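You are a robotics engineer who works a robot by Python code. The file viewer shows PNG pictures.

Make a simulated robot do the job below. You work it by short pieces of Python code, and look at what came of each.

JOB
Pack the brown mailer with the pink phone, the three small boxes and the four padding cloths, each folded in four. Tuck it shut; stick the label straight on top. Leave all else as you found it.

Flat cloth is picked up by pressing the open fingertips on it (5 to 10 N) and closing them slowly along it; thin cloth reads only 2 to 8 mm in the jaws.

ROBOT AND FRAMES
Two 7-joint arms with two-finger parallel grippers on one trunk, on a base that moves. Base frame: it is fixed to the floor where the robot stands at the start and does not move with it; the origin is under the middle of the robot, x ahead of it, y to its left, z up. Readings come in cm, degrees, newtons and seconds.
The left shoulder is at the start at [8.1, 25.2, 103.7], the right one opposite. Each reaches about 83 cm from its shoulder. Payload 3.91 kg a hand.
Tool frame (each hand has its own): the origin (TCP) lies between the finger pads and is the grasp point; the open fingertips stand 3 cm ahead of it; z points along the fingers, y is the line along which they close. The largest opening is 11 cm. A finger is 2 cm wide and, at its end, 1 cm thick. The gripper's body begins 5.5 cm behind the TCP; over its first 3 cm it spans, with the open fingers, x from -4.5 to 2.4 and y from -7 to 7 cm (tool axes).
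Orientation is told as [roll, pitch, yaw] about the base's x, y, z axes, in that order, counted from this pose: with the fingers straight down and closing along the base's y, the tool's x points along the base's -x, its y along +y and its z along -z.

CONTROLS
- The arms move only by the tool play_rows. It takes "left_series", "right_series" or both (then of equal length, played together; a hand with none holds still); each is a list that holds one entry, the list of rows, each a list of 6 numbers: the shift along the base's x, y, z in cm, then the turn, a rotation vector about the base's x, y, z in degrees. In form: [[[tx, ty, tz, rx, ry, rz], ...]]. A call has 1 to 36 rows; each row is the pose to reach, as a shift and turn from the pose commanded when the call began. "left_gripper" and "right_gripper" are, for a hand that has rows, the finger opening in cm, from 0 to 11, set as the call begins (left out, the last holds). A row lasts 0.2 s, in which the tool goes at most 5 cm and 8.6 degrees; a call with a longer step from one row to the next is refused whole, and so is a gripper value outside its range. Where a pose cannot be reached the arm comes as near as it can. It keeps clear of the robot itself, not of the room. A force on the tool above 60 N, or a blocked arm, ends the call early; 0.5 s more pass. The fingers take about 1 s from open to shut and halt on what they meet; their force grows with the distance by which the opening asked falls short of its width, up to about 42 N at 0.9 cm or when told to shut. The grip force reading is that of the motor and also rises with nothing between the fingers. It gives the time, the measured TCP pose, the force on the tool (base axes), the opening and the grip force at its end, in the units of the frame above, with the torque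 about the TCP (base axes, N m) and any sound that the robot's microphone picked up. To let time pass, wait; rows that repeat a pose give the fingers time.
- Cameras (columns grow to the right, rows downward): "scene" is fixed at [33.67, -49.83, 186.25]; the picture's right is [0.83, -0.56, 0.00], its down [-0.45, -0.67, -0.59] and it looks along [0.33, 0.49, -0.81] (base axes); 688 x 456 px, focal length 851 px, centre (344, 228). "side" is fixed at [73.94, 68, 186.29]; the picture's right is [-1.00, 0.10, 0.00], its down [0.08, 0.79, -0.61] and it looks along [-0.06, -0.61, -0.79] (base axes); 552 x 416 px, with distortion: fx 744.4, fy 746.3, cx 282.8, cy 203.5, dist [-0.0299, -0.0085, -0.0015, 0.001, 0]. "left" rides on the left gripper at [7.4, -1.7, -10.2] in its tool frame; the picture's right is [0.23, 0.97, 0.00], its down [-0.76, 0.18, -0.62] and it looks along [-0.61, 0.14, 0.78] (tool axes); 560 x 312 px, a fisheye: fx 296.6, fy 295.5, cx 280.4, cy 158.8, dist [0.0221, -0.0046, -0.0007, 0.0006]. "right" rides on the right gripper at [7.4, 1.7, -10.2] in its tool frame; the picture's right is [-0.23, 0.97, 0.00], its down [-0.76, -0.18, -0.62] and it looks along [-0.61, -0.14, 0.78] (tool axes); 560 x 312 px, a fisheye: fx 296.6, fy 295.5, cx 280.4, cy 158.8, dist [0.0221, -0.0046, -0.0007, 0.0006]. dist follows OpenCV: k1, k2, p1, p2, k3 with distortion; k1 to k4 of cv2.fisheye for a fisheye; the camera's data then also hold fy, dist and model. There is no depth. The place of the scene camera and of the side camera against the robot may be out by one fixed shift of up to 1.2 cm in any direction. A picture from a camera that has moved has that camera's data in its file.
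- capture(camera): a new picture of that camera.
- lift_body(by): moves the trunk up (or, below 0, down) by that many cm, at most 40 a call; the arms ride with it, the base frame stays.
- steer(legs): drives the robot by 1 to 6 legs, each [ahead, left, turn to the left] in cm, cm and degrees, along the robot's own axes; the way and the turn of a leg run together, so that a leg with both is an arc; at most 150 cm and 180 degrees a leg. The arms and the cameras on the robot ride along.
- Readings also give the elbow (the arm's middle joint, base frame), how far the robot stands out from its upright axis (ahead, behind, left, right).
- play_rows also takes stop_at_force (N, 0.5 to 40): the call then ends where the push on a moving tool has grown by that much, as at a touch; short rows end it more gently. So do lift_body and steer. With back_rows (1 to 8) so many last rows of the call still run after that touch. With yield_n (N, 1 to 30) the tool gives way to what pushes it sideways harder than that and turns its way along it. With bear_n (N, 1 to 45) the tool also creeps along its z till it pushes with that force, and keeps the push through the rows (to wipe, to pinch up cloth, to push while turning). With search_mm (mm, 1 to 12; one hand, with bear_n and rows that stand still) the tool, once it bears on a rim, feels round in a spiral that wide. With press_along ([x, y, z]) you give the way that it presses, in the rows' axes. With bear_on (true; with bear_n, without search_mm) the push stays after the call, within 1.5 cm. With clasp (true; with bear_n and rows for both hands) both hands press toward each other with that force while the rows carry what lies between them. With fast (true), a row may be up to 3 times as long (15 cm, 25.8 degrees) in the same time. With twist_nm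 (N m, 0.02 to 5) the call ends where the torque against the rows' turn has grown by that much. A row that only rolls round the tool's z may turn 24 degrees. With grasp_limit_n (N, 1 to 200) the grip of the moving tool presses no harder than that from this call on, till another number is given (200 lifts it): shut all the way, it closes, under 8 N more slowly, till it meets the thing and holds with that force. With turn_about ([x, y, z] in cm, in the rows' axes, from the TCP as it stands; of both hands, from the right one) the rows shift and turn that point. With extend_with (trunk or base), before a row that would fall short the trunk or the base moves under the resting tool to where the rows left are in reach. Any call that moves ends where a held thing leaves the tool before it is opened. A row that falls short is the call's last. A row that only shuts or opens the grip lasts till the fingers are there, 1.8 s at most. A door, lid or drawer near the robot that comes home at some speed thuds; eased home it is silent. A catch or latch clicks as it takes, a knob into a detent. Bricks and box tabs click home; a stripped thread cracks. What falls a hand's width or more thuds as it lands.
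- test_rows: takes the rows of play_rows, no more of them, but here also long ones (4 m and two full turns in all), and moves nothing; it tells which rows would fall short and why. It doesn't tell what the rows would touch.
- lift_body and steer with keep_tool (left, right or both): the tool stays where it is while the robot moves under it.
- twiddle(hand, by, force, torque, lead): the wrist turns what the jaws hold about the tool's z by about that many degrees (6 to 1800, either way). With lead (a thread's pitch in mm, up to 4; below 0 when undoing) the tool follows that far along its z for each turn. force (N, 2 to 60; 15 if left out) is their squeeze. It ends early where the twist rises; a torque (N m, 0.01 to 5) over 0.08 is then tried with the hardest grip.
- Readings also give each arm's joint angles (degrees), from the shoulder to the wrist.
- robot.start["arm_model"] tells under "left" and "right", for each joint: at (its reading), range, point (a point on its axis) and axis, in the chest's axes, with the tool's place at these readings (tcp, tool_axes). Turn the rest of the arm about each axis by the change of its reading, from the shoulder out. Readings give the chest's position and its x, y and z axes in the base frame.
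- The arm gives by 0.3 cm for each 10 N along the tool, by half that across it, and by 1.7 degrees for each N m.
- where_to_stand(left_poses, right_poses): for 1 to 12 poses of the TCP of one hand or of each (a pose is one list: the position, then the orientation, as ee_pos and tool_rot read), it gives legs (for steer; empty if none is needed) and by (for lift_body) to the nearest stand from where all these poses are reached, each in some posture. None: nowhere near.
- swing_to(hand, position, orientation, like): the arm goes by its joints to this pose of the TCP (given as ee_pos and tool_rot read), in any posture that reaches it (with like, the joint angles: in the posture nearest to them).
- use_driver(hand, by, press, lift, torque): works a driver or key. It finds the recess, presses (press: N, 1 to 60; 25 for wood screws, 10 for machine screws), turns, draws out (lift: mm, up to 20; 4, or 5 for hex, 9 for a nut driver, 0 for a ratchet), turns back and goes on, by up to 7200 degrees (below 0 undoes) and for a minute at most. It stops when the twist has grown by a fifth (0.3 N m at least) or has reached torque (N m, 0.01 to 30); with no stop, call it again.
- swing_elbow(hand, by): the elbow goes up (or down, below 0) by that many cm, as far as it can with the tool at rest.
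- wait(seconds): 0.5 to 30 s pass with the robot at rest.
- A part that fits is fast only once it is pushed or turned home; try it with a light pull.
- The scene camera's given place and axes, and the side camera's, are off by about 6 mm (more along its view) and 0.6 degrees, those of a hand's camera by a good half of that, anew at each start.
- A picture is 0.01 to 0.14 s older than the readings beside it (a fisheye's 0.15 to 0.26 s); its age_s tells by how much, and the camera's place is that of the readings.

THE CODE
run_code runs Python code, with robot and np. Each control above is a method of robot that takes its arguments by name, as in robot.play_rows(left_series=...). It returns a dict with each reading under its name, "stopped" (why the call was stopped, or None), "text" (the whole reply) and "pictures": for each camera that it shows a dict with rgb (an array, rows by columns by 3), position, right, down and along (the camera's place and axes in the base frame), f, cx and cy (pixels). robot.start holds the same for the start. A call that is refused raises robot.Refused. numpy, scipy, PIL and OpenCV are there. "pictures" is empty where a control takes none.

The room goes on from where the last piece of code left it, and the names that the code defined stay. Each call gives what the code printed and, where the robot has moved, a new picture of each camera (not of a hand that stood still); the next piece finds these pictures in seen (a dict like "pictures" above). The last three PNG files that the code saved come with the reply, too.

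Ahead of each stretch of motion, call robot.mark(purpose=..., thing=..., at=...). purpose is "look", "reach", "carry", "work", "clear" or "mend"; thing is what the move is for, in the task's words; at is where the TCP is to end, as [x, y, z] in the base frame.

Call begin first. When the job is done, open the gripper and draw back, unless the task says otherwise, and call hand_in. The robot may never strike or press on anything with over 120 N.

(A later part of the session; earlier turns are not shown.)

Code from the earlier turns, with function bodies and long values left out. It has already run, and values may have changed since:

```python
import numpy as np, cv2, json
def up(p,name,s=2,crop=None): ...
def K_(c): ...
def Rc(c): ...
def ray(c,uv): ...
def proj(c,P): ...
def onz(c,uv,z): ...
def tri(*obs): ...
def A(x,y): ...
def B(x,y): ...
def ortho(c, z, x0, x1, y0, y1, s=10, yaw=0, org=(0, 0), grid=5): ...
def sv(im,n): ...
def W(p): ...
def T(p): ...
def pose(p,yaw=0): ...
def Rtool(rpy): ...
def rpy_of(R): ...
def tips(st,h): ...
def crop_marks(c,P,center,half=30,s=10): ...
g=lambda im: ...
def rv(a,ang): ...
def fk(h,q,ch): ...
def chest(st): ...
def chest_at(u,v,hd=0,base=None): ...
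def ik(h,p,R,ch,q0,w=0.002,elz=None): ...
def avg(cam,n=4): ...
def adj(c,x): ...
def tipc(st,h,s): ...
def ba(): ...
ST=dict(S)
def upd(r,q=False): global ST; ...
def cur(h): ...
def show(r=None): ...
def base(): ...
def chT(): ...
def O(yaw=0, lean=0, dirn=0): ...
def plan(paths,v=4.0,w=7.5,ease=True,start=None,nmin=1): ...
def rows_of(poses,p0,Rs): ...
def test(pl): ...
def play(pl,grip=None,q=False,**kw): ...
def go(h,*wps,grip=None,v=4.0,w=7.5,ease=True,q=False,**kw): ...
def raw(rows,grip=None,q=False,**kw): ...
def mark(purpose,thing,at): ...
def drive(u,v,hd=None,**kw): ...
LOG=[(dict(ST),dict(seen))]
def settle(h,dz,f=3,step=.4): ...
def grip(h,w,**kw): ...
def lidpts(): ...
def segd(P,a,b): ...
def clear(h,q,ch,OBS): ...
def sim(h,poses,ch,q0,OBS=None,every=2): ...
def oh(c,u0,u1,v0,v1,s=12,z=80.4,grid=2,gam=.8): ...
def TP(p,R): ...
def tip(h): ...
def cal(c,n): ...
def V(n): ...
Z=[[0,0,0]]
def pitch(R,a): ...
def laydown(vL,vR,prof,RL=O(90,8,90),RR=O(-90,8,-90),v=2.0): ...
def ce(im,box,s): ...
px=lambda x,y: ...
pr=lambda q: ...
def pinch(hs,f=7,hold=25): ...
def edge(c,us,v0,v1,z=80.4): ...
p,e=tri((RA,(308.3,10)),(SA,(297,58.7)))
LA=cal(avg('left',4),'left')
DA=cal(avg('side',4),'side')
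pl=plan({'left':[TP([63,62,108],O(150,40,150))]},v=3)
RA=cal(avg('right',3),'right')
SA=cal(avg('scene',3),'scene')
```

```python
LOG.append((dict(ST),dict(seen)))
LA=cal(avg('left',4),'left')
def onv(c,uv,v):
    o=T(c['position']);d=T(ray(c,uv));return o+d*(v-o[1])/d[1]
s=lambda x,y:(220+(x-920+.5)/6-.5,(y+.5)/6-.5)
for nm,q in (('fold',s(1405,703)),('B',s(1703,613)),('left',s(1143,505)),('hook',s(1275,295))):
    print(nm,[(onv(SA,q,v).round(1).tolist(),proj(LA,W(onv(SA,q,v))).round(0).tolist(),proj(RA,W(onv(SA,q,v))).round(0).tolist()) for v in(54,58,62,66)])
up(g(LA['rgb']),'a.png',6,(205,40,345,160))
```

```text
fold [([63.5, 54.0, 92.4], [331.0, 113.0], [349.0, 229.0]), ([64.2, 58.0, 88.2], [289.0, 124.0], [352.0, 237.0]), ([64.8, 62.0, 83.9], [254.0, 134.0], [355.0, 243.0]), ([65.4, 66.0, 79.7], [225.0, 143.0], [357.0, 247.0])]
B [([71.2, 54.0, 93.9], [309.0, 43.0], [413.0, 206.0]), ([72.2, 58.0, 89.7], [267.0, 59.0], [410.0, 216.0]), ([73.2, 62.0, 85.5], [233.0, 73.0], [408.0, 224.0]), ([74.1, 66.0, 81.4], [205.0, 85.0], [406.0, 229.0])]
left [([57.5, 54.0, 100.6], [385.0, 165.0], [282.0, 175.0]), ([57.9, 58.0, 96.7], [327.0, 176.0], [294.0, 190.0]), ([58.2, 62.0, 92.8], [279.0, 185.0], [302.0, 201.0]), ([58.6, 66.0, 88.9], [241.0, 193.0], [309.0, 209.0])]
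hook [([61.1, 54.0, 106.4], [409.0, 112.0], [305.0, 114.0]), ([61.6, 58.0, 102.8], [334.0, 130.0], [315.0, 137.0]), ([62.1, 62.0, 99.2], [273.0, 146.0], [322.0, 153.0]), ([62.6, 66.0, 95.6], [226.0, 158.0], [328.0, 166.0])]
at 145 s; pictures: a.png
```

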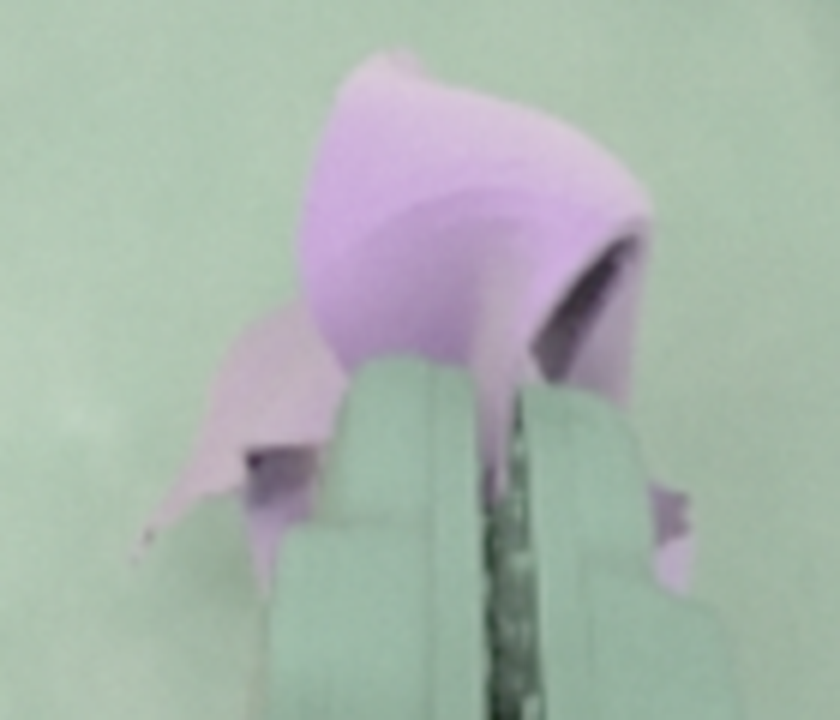

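```python
mark('mend','purple cloth',[63,47,103])
pl=plan({'left':[TP([63,66,118.5],O(150,45,150))],'right':[([62,44,105],O(-90,92,-90))]},v=2.5)
if 'every row' in test(pl): play(pl,q=True)
upd(robot.wait(seconds=.6))
def views(n=3):
    global RA,SA,LA
    RA=cal(avg('right',n),'right');SA=cal(avg('scene',n),'scene')
def zoom(c,x0,y0,w,h,s,gam=True):
    im=cv2.resize((g(c['rgb']) if gam else c['rgb'])[y0:y0+h,x0:x0+w],None,fx=s,fy=s,interpolation=cv2.INTER_CUBIC)
    for x in range(int(np.ceil(x0/20)*20),x0+w,20): cv2.line(im,(int((x-x0+.5)*s),0),(int((x-x0+.5)*s),8),(255,0,0),1);cv2.putText(im,str(x),(int((x-x0)*s)-12,22),0,.45,(255,0,0),1)
    for y in range(int(np.ceil(y0/20)*20),y0+h,20): cv2.line(im,(0,int((y-y0+.5)*s)),(8,int((y-y0+.5)*s)),(255,0,0),1);cv2.putText(im,str(y),(10,int((y-y0+.5)*s)+5),0,.45,(255,0,0),1)
    return im
views()
sv(np.hstack([zoom(RA,170,0,260,210,4),zoom(SA,230,0,130,140,6)]),'a.png')
```

```text
6 rows: every row is in reach
t 147.3 stopped: None
l [ 61.08  67.09 120.6 ] [  0.1  44.9 150.2] F [ 1.   0.3 -0.4] w 0.23 g 24.4 el [ 45. 102. 122.] q [156  16 -75  92 -92  83  52]
r [ 62.01  44.04 104.98] [-179.9   88.    90.2] F [-0.5  1.8 -2.9] w 6.97 g 0.1 el [ 33.  15. 102.] q [114  68 -77  93  -3  65 -86]
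at 147 s; pictures: scene, right, left, side, a.png
```

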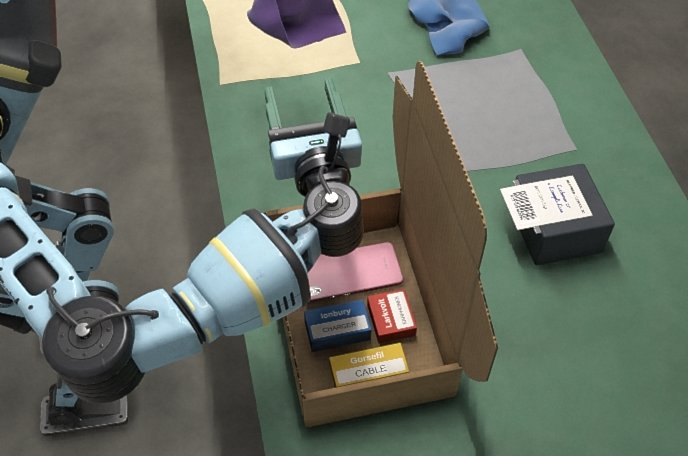

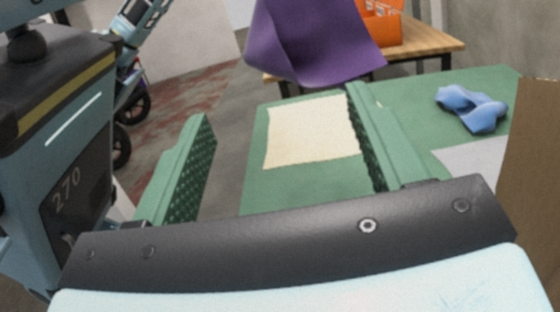

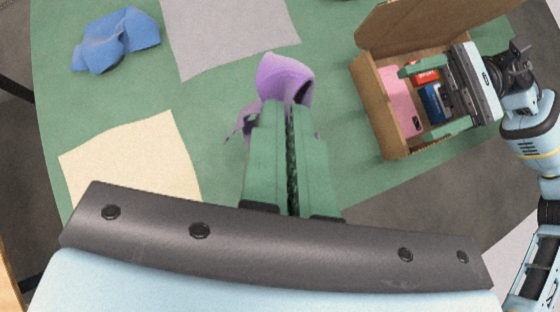

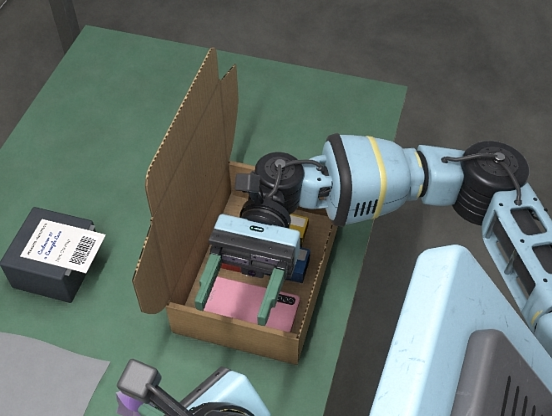

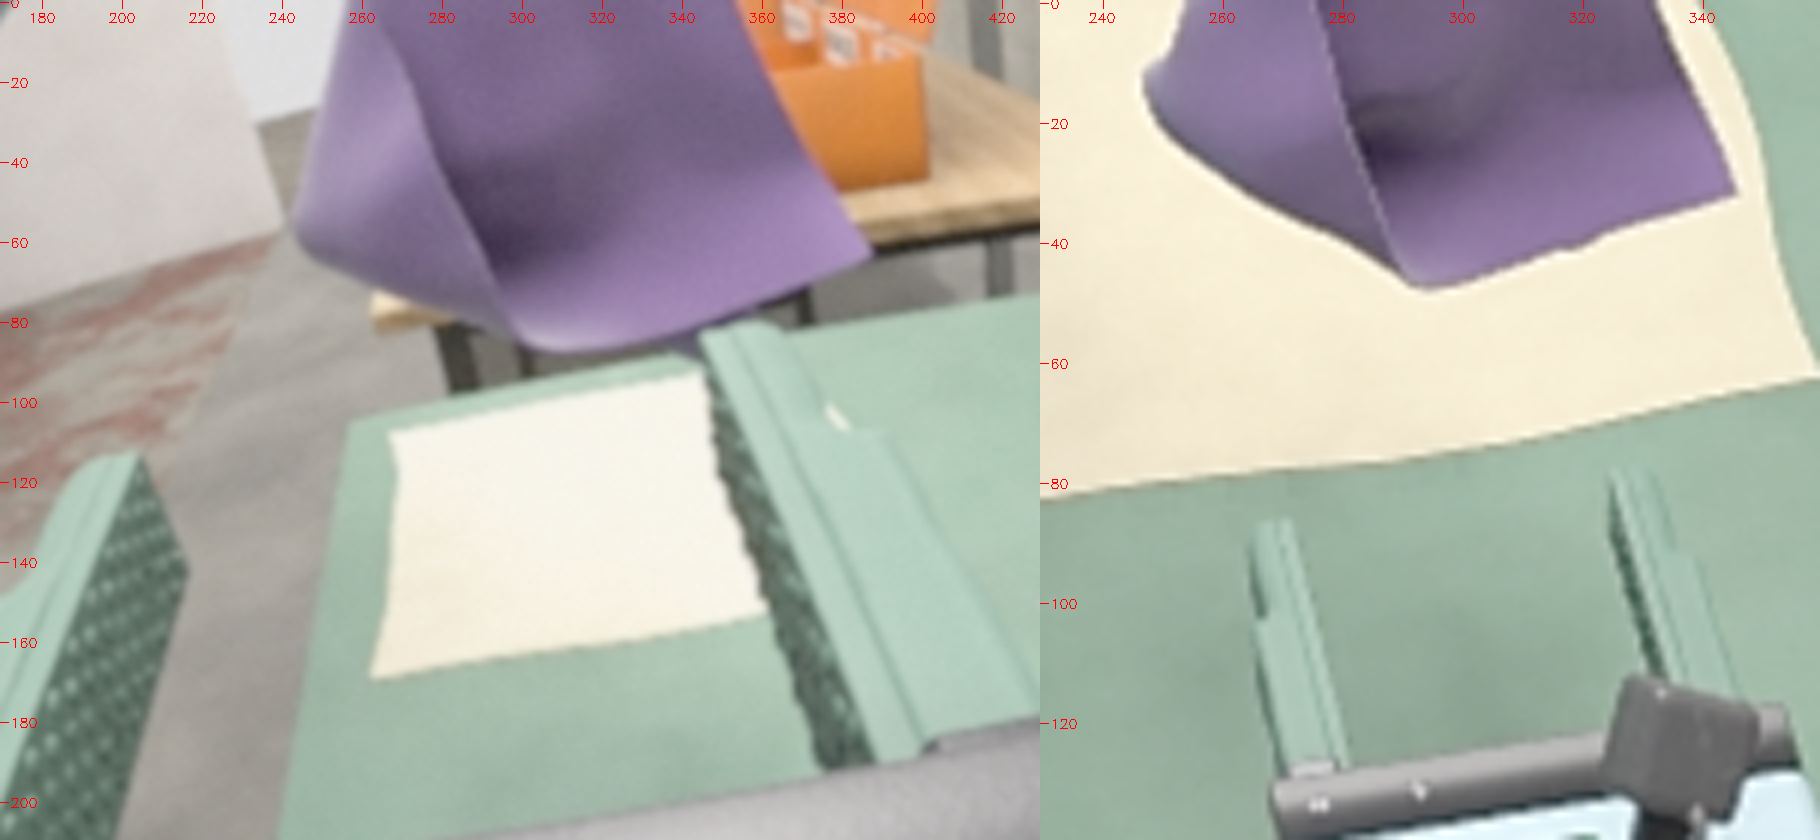

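```python
LOG.append((dict(ST),dict(seen)))
def t2(a,b,c1=None,c2=None):
    p,e=tri((c1 or RA,a),(c2 or SA,b));return T(p).round(1),round(e,2)
print('B',t2((387.5,63.5),(345.5,31.5)))
print('fold',t2((303,86),(292,47.5)))
print('left',t2((243,56),(246.5,14)))
# the loop's edge: match along epipolar lines
RE=np.array([(265,0),(272,17),(278,38),(288,58),(295,75),(303,86)],float);SE=np.array([(275,0),(280,17),(285,33),(290,45),(292,47.5)],float)
den=lambda P:np.vstack([np.linspace(P[i],P[i+1],15) for i in range(len(P)-1)])
for q in RE:
    r=[tri((RA,q),(SA,x)) for x in den(SE)];k=int(np.argmin([x[1] for x in r]));print(q,T(r[k][0]),round(r[k][1],2))
```

```text
B (array([ 72.4,  62. , 100.5]), np.float64(0.1))
fold (array([ 63.6,  60.4, 100.4]), np.float64(0.22))
left (array([ 57.9,  65.6, 103.4]), np.float64(0.31))
[265.   0.] [ 61.93  59.37 109.32] 0.0
[272.  17.] [ 62.19  58.8  107.82] 0.0
[278.  38.] [ 62.58  53.63 107.12] 0.02
[288.  58.] [ 62.89  56.2  104.78] 0.09
[295.  75.] [ 63.16  58.95 102.25] 0.22
[303.  86.] [63.59 61.63 99.86] 0.17
at 147 s; pictures: none, as the robot has not moved
```

```python
Rg=O(-78,90,-78)
mark('mend','purple cloth',[62.7,59.3,103.2])
pl=plan({'right':[TP([63.2,56,103.3],Rg),TP([62.0,62.3,103.2],Rg)]},v=2.5)
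if 'every row' in test(pl): play(pl,{'right':5},q=True)
grip('right',0,grasp_limit_n=20);raw({'right':Z*2})
```

```text
8 rows: every row is in reach
grip 0.18 42.0
t 152.6 stopped: None
  > right joints allow a turn about the tool's z of: [290.0, -120.0]
l [ 61.09  67.08 120.59] [  0.1  44.8 150.2] F [ 0.9  0.5 -0.4] w 0.23 g 24.5 el [ 45. 102. 122.] q [156  16 -75  92 -92  83  52]
r [ 62.57  59.39 103.2 ] [101.   89.8  23.1] F [-0.7  1.1 -2.6] w 0.21 g 21.7 el [ 42.  22. 101.] q [116  48 -80  92  -8  59 -85]
at 153 s; pictures: scene, right, side
```

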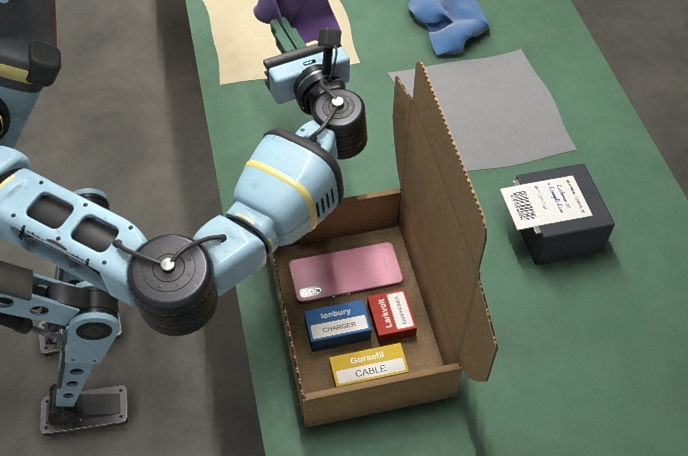

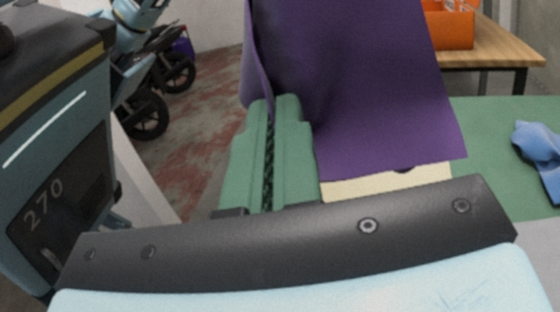

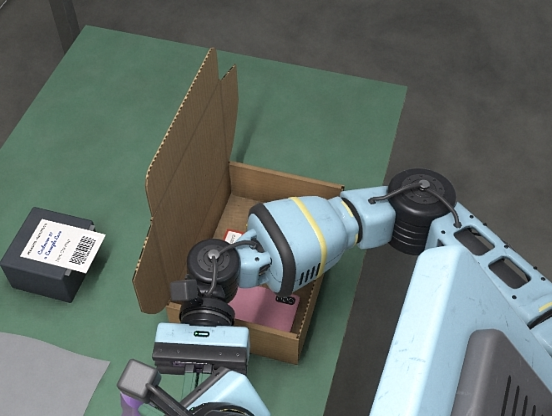

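```python
pl=plan({'left':[TP([63,68.5,121.5],O(140,45,140))],'right':[TP([61,56,101.5],O(-78,86,-78))]},v=1,ease=False)
if 'every row' in test(pl): play(pl,stop_at_force=6)
print(np.linalg.norm(tip('left')-tip('right')))
```

```text
7 rows: every row is in reach
t 155.9 stopped: stopped in row 6 (left hand): the force on the tool changed by as much as was asked; the commanded pose now lies on the row's line, as far along as the tool got
  > left joints allow a turn about the tool's z of: [210.0, -130.0]
  > right joints allow a turn about the tool's z of: [290.0, -130.0]
  > stopped in row 6 (left hand): the force on the tool changed by as much as was asked; the commanded pose now lies on the row's line, as far along as the tool got
l [ 61.28  68.81 122.47] [ -0.5  45.1 142.5] F [ 0.7 -1.2 -4.6] w 0.23 g 24.1 el [ 45. 103. 121.] q [154  19 -71  90 -89  82  41]
r [ 61.91  55.06 102.37] [  1.5  88.  -76.7] F [-0.4  2.6  1.4] w 0.21 g 21.3 el [ 40.  20. 101.] q [115  53 -79  92 -10  64 -84]
20.515095298523402
at 156 s; pictures: scene, right, left, side
```

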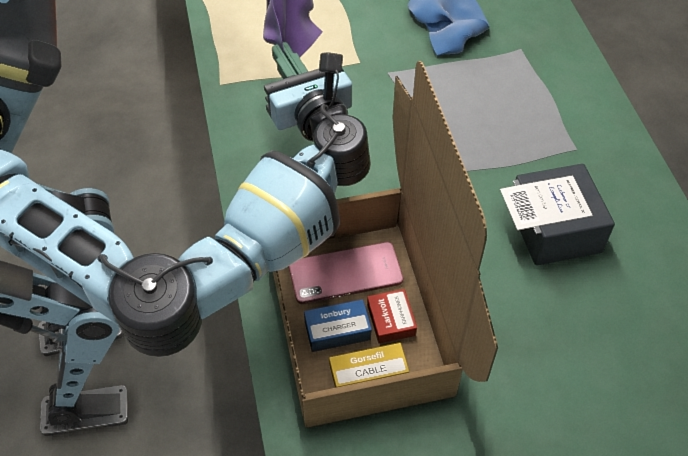

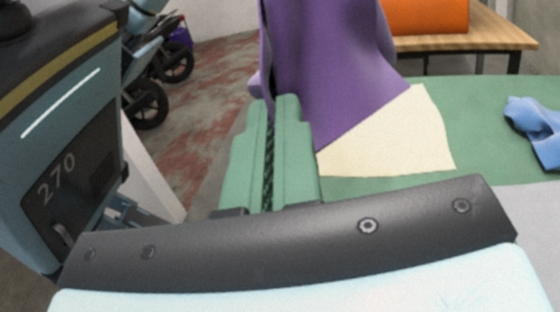

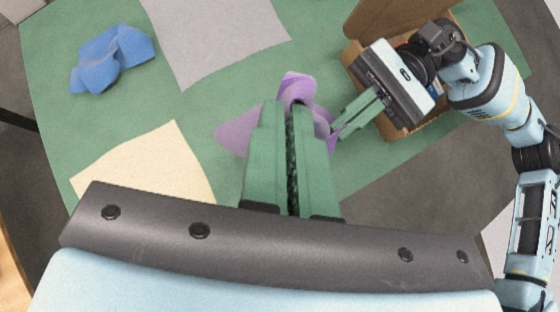

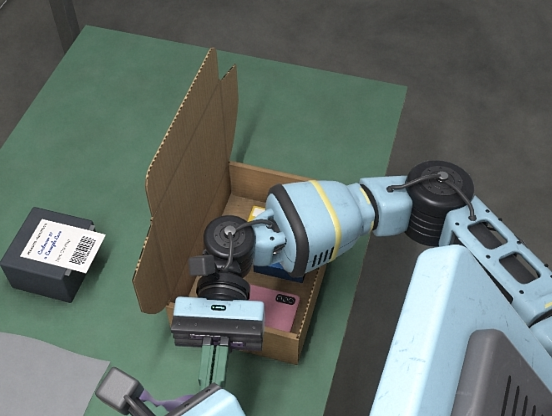

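```python
LOG.append((dict(ST),dict(seen)))
pl=plan({'left':[TP([62.5,71,114],O(120,45,120)),TP([62,72.5,105],O(100,50,100))],'right':[TP([61,55,101.5],O(-84,80,-84)),TP([61,53.5,101.5],O(-90,75,-90))]},v=2.5)
print([round(np.linalg.norm((a[0]+3*a[1][:,2])-(b[0]+3*b[1][:,2])),1) for a,b in zip(pl['left'],pl['right'])])
if 'every row' in test(pl): play(pl,q=True)
upd(robot.wait(seconds=.5))
views();LA=cal(avg('left',3),'left')
sv(np.vstack([np.hstack([zoom(RA,180,20,220,150,4),zoom(LA,180,20,220,150,4)])]),'a.png')
sv(zoom(SA,220,0,150,150,6),'b.png')
```

```text
[np.float64(20.5), np.float64(20.5), np.float64(20.5), np.float64(20.4), np.float64(20.1), np.float64(19.9), np.float64(19.7), np.float64(19.5), np.float64(19.3)]
9 rows: every row is in reach
t 162.3 stopped: None
l [ 61.64  74.83 107.06] [  0.4  50.  100.3] F [ 1.1  0.8 -0.5] w 0.23 g 24.6 el [ 46. 113. 105.] q [123  37 -61 103 -74  69 -12]
r [ 61.04  50.57 102.11] [  0.2  73.9 -89.6] F [-0.   1.7 -2.5] w 0.21 g 20.8 el [ 35.  16. 104.] q [123  64 -83 101 -23  57 -71]
at 162 s; pictures: scene, right, left, side, a.png, b.png
```

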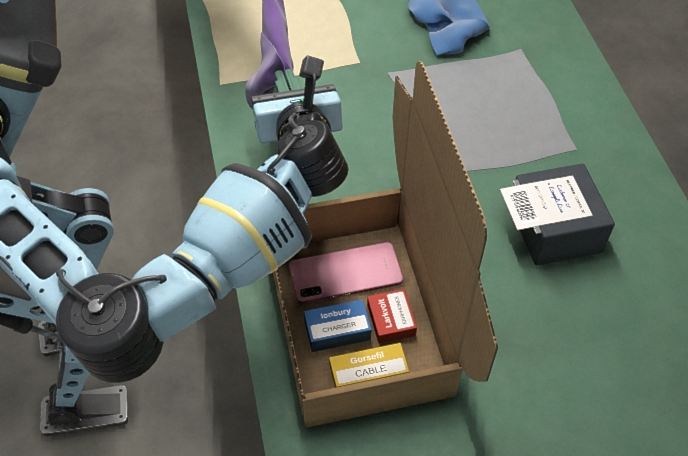

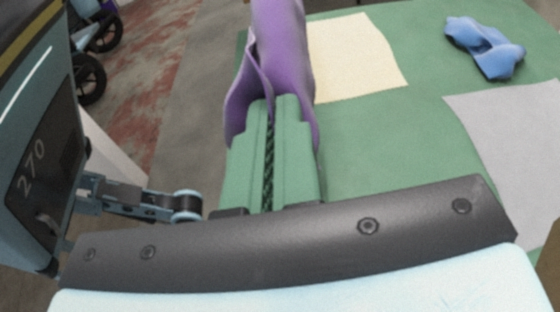

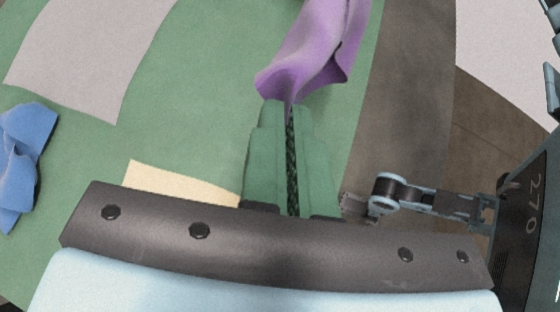

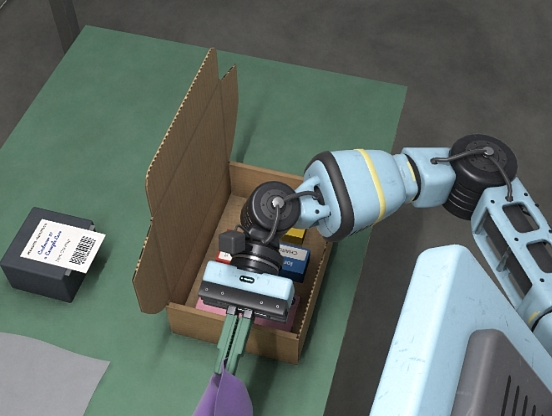

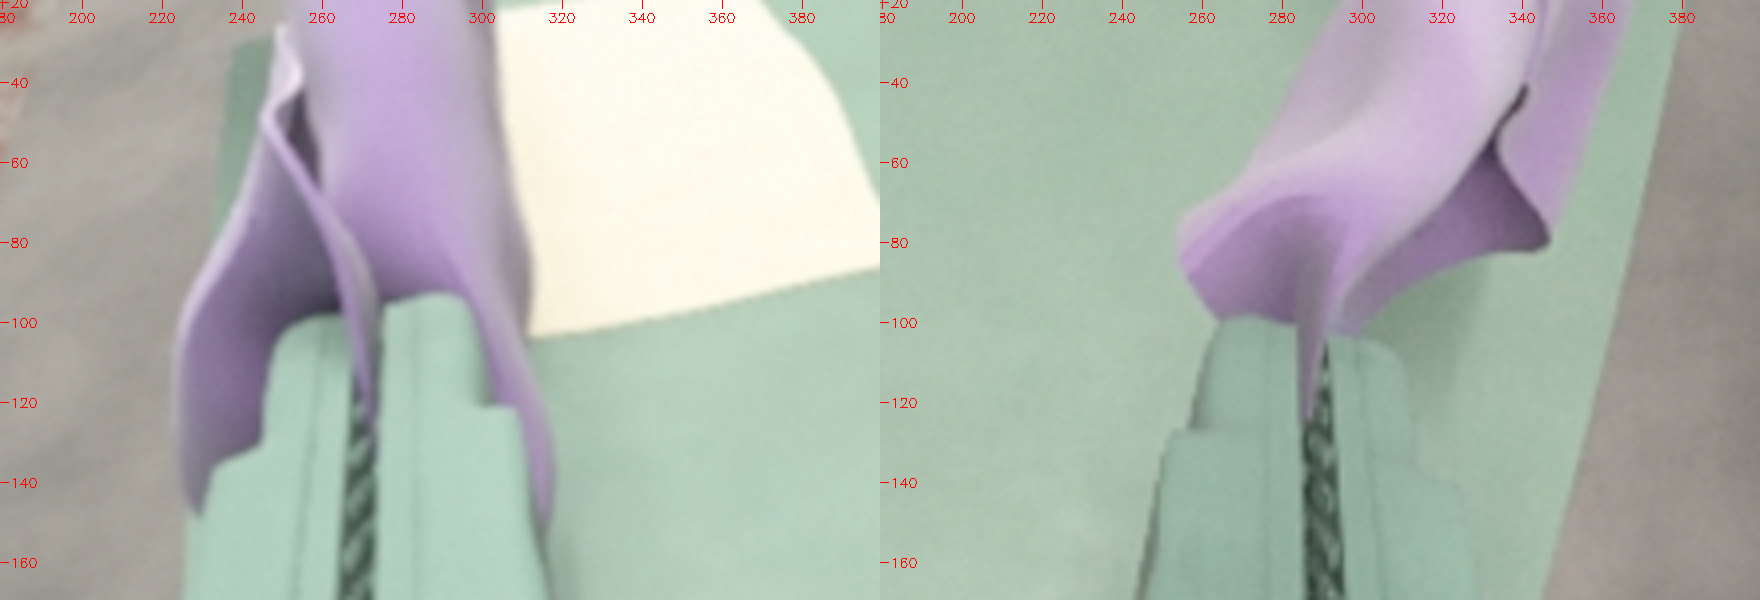

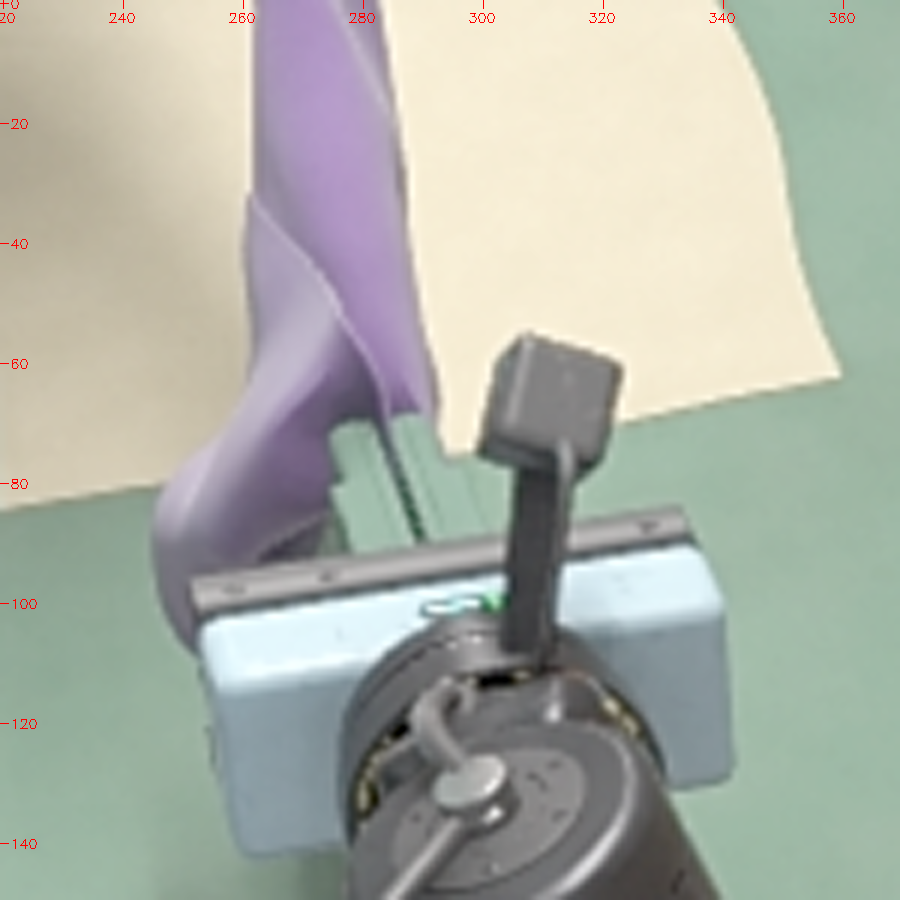

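```python
LOG.append((dict(ST),dict(seen)))
mark('mend','purple cloth',[61.8,78,107.5])
d=tip('left')-tip('right');d/=np.linalg.norm(d)
r=raw({'left':[list(d*.25*i) for i in range(1,9)],'right':[list(-d*.25*i) for i in range(1,9)]},grip={'left':0,'right':0},grasp_limit_n=40,stop_at_force=14)
print(np.linalg.norm(tip('left')-tip('right')))
```

```text
t 164.5 stopped: None
  > left joints allow a turn about the tool's z of: [160.0, -220.0]
  > right joints allow a turn about the tool's z of: [270.0, -110.0]
l [ 61.7   76.63 107.29] [  0.4  49.9 100.3] F [ 0.7 -3.4 -1.8] w 0.21 g 42.1 el [ 45. 114. 105.] q [124  39 -61 103 -71  70 -14]
r [ 60.99  48.8  101.73] [  0.4  74.2 -89.3] F [ 0.   5.5 -1.1] w 0.18 g 42.2 el [ 34.  16. 104.] q [123  66 -83 100 -22  59 -73]
23.137862221421013
at 165 s; pictures: scene, right, left, side
```

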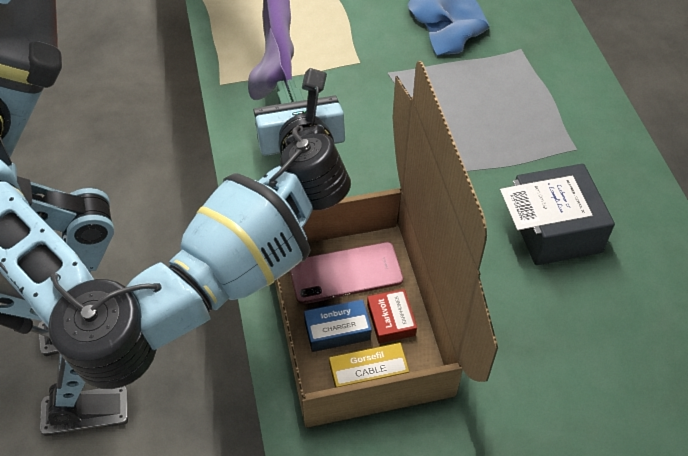

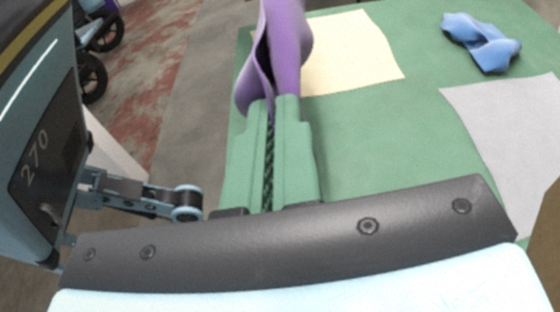

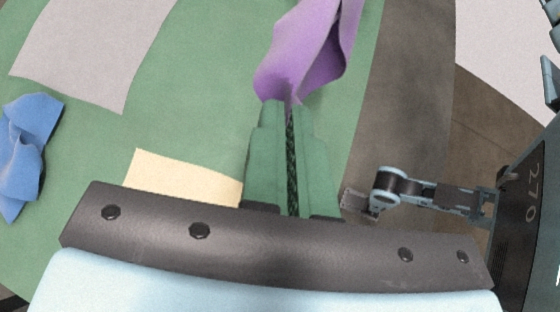

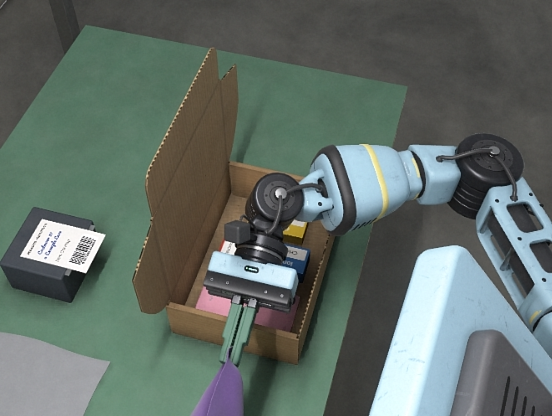

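```python
LOG.append((dict(ST),dict(seen)))
views(4);LA=cal(avg('left',4),'left')
sv(np.hstack([zoom(RA,220,0,110,140,6),zoom(LA,240,0,130,140,6)]),'a.png')
sv(zoom(SA,230,0,80,110,8),'b.png')
```

```text
at 166 s; pictures: a.png, b.png
```

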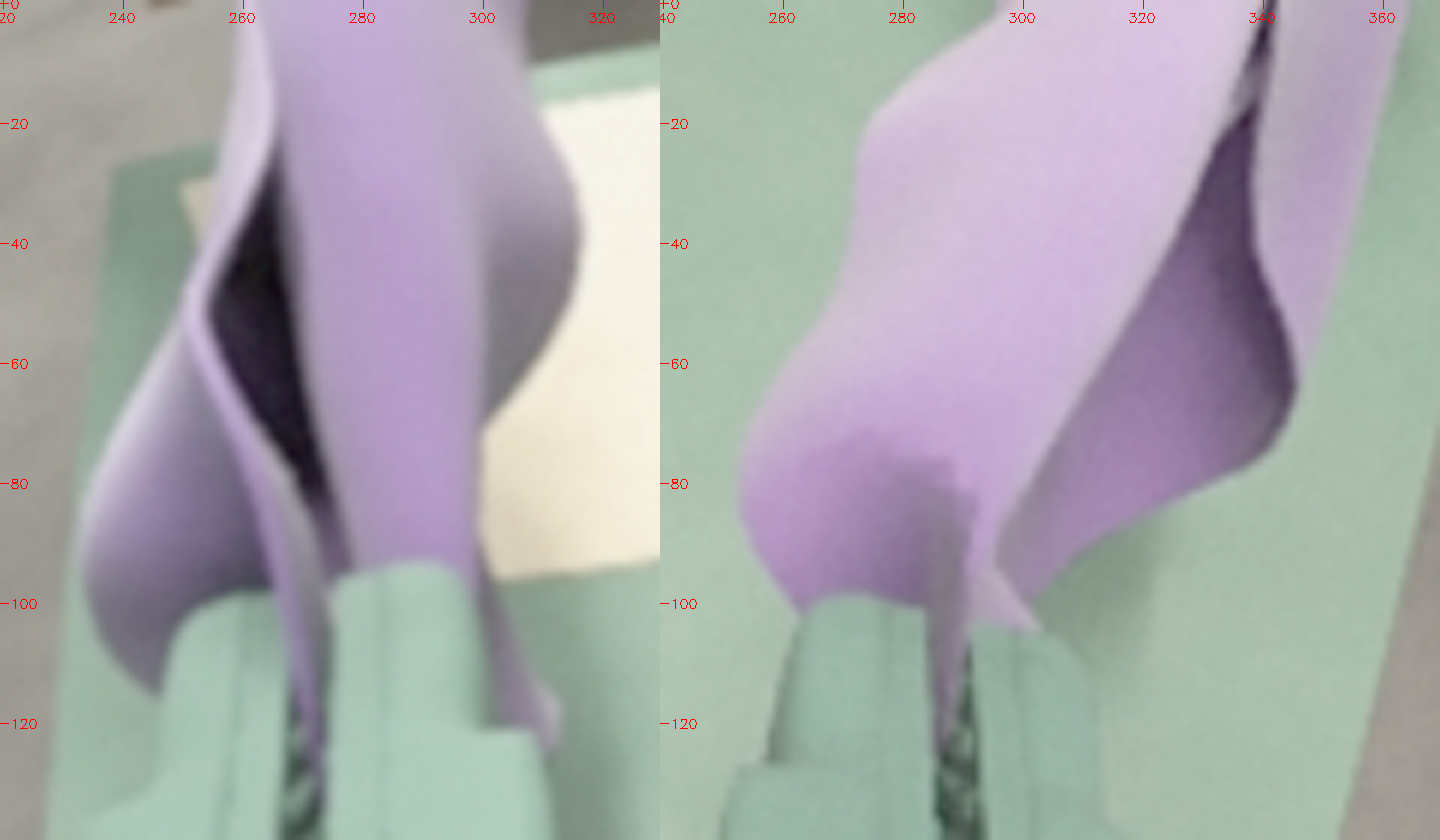

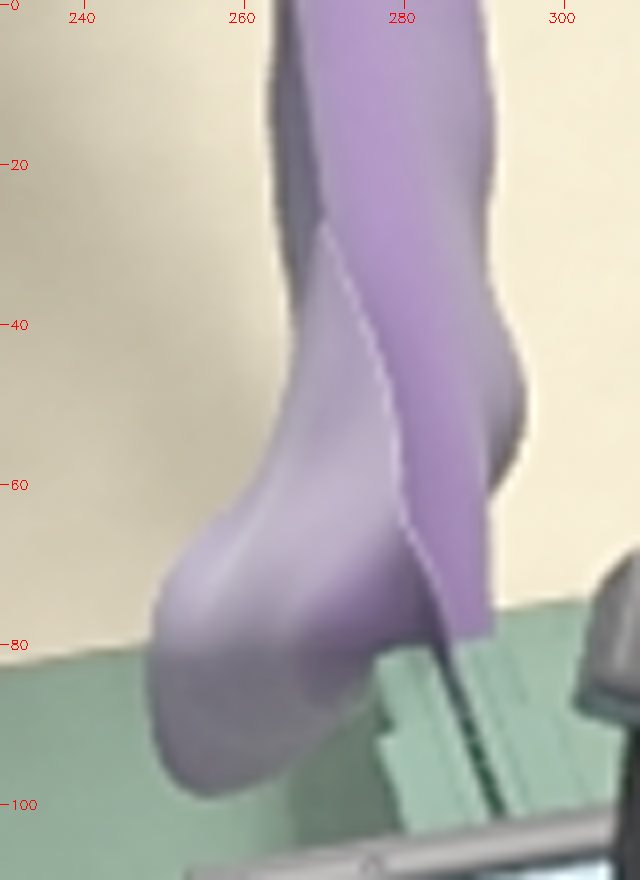

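```python
mark('mend','purple cloth',[63,69,122])
pl=plan({'left':[TP([62.5,70,112.5],O(95,50,95)),TP([63,66,120.5],O(90,50,90))],'right':[TP([61,53.5,101.5],O(-90,80,-90)),TP([61,55,102],O(-90,88,-90))]},v=3)
print([round(np.linalg.norm((a[0]+3*a[1][:,2])-(b[0]+3*b[1][:,2])),1) for a,b in zip(pl['left'],pl['right'])])
if 'every row' in test(pl):
    play(pl,q=True)
    grip('right',5)
    go('right',([62,43,104],O(-90,92,-90)),grip=7,v=2.5,q=True)
upd(robot.wait(seconds=.8))
views()
sv(np.hstack([zoom(RA,170,0,260,210,4),zoom(SA,230,0,130,140,6)]),'a.png')
```

```text
[np.float64(22.4), np.float64(21.3), np.float64(20.3), np.float64(19.9), np.float64(19.9), np.float64(20.4), np.float64(21.1), np.float64(21.6)]
8 rows: every row is in reach
grip 4.97 0.0
t 171.5 stopped: None
l [ 63.05  68.43 122.5 ] [ 0.3 50.4 90.2] F [ 1.   0.6 -0.9] w 0.21 g 42.1 el [ 49. 102. 115.] q [140  16 -57  69 -63  84 -23]
r [ 61.99  42.92 103.71] [170.4  88.3  80. ] F [-0.5  1.9 -2.9] w 6.97 g 0.0 el [ 32.  15. 101.] q [111  68 -74  92  -4  67 -86]
at 172 s; pictures: scene, right, left, side, a.png
```

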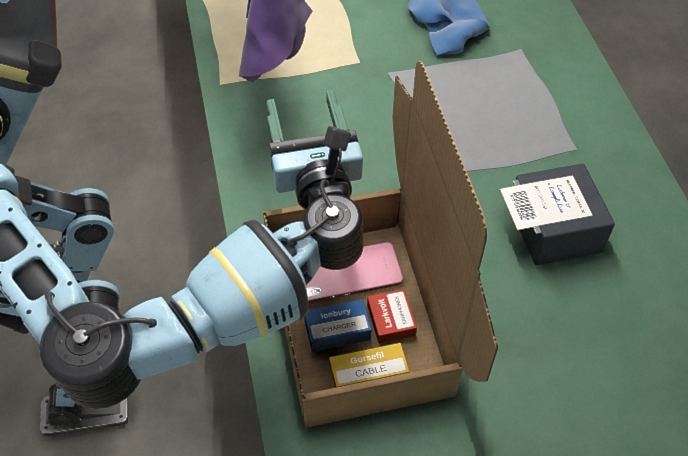

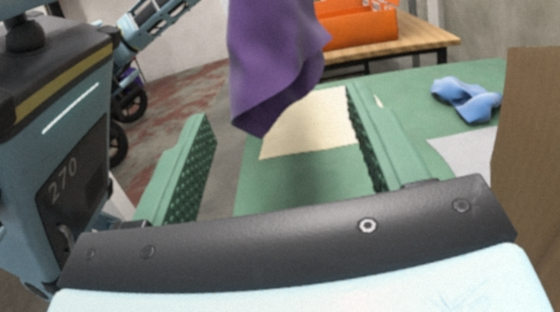

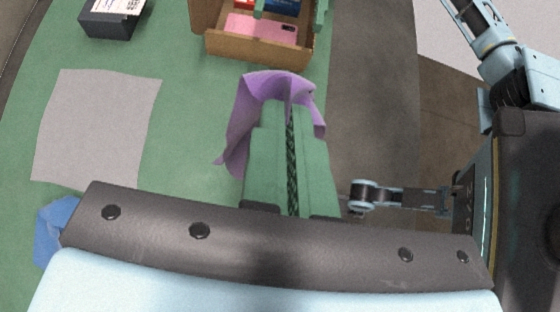

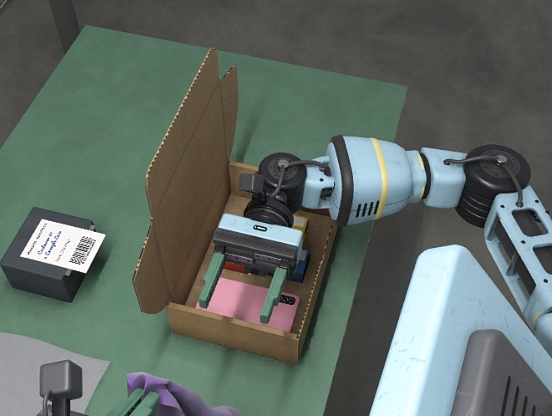

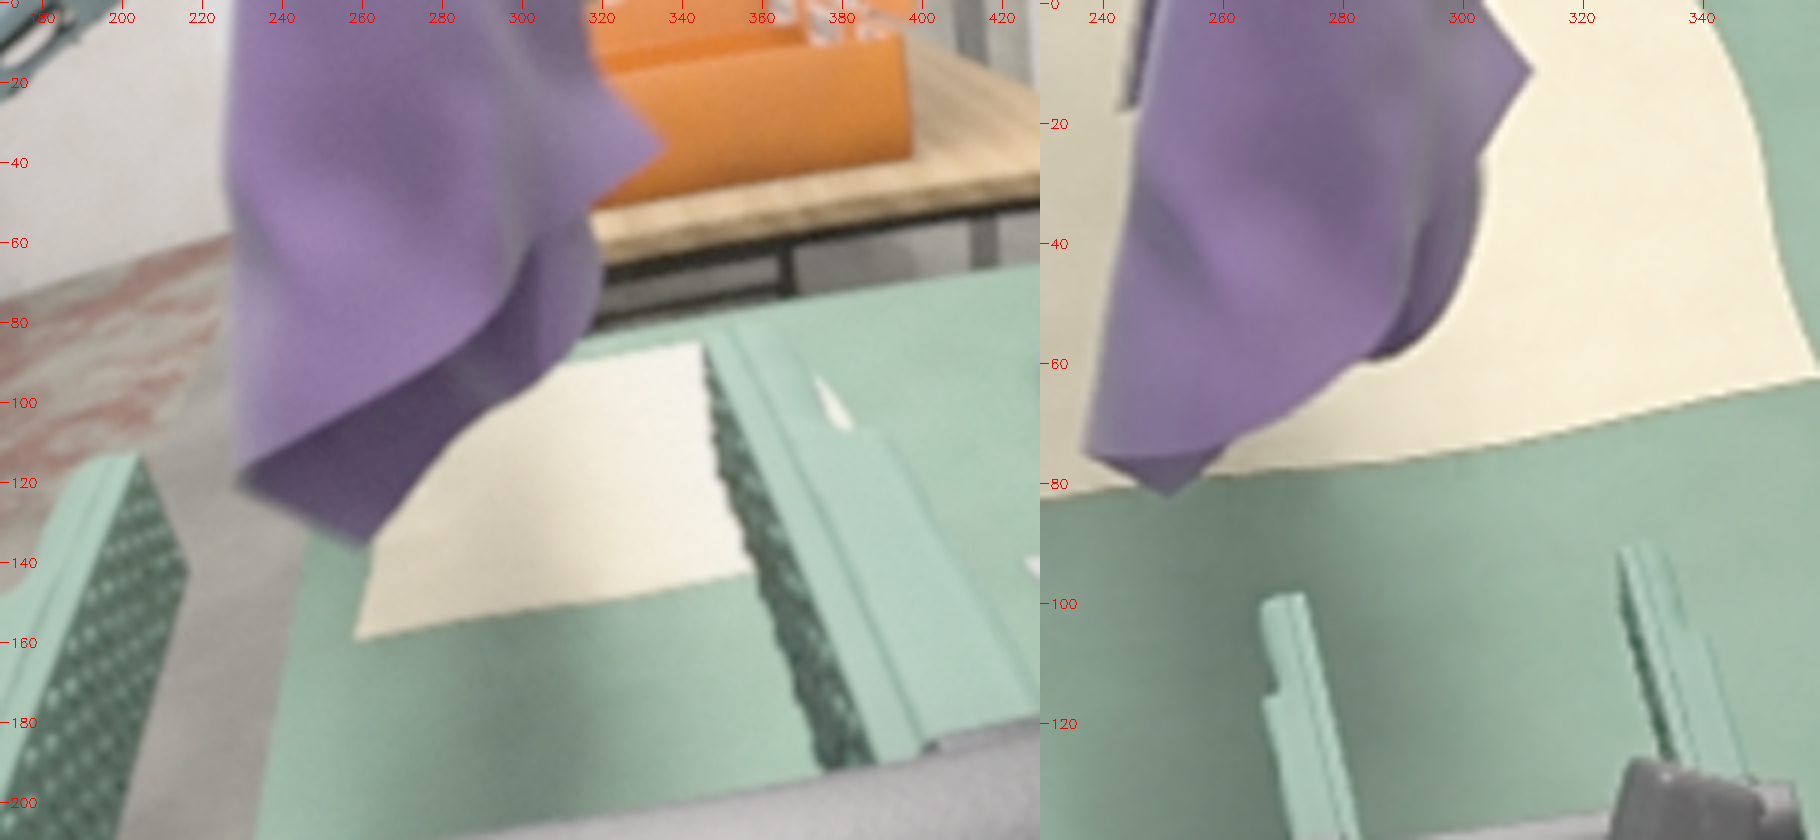

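```python
LOG.append((dict(ST),dict(seen)))
LA=cal(avg('left',4),'left')
print('side corner',t2((335.5,36),(311.5,11)),'D',t2((260,136),(251,82)),tip('left'))
p,e=tri((RA,(335.5,36)),(SA,(311.5,11)));print(proj(LA,p),np.linalg.norm(T(p)-tip('left')))
print('upper edge',t2((318,17),(303.5,0)),'lower',t2((318,50),(302.5,26)))
sv(zoom(LA,195,55,150,140,6),'a.png')
```

```text
side corner (array([ 68.3,  66.9, 101.2]), np.float64(0.2)) D (array([57.3, 63.3, 92. ]), np.float64(0.17)) [ 63.04  66.12 120.59]
[206.8  172.92] 20.066164436615807
upper edge (array([ 66.9,  66.4, 104. ]), np.float64(0.02)) lower (array([ 66.1,  64.5, 100.7]), np.float64(0.11))
at 175 s; pictures: a.png
```

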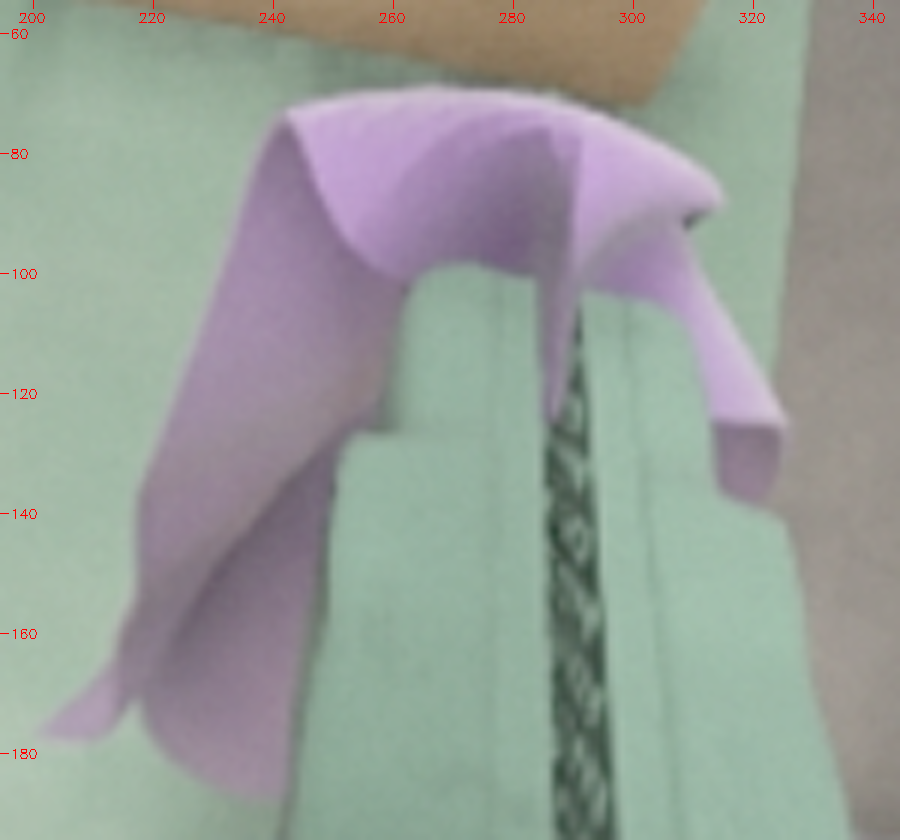

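```python
mark('mend','purple cloth',[60,70,122])
pl=plan({'left':[TP([61,68,120.5],O(-15,42,110))]},v=3)
sim('left',pl['left'],chT(),ST['left_joint angles'],None,5)
if 'every row' in test(pl): play(pl,q=True,grasp_limit_n=25)
upd(robot.wait(seconds=.8))
views();LA=cal(avg('left',3),'left')
sv(np.hstack([zoom(RA,170,0,260,210,4),zoom(SA,210,0,130,140,6)]),'a.png')
```

```text
0 [ 63.   68.5 122.5] err 0.0 [141  15 -57  69 -63  85 -26] 
5 [ 62.1  68.9 122.6] err 0.0 [142  14 -56  69 -67  90 -57] 
10 [ 61.2  69.4 122.7] err 0.0 [142  15 -54  74 -73  92 -88] 
15 [ 60.4  69.8 122.7] err 0.0 [ 142   17  -53   81  -78   91 -117] 
16 [ 60.3  69.9 122.7] err 0.0 [ 141   17  -53   82  -79   91 -120] 
17 rows: every row is in reach
t 180.5 stopped: None
l [ 60.26  69.89 122.79] [-36.7 -22.7  -7.4] F [ 1.2  0.7 -0.7] w 0.23 g 26.2 el [ 48. 102. 115.] q [ 141   17  -52   82  -80   91 -120]
r [ 61.99  42.93 103.71] [170.4  88.3  80. ] F [-0.5  1.8 -2.8] w 6.97 g 0.1 el [ 32.  15. 101.] q [111  68 -74  92  -4  67 -86]
at 181 s; pictures: scene, left, side, a.png
```

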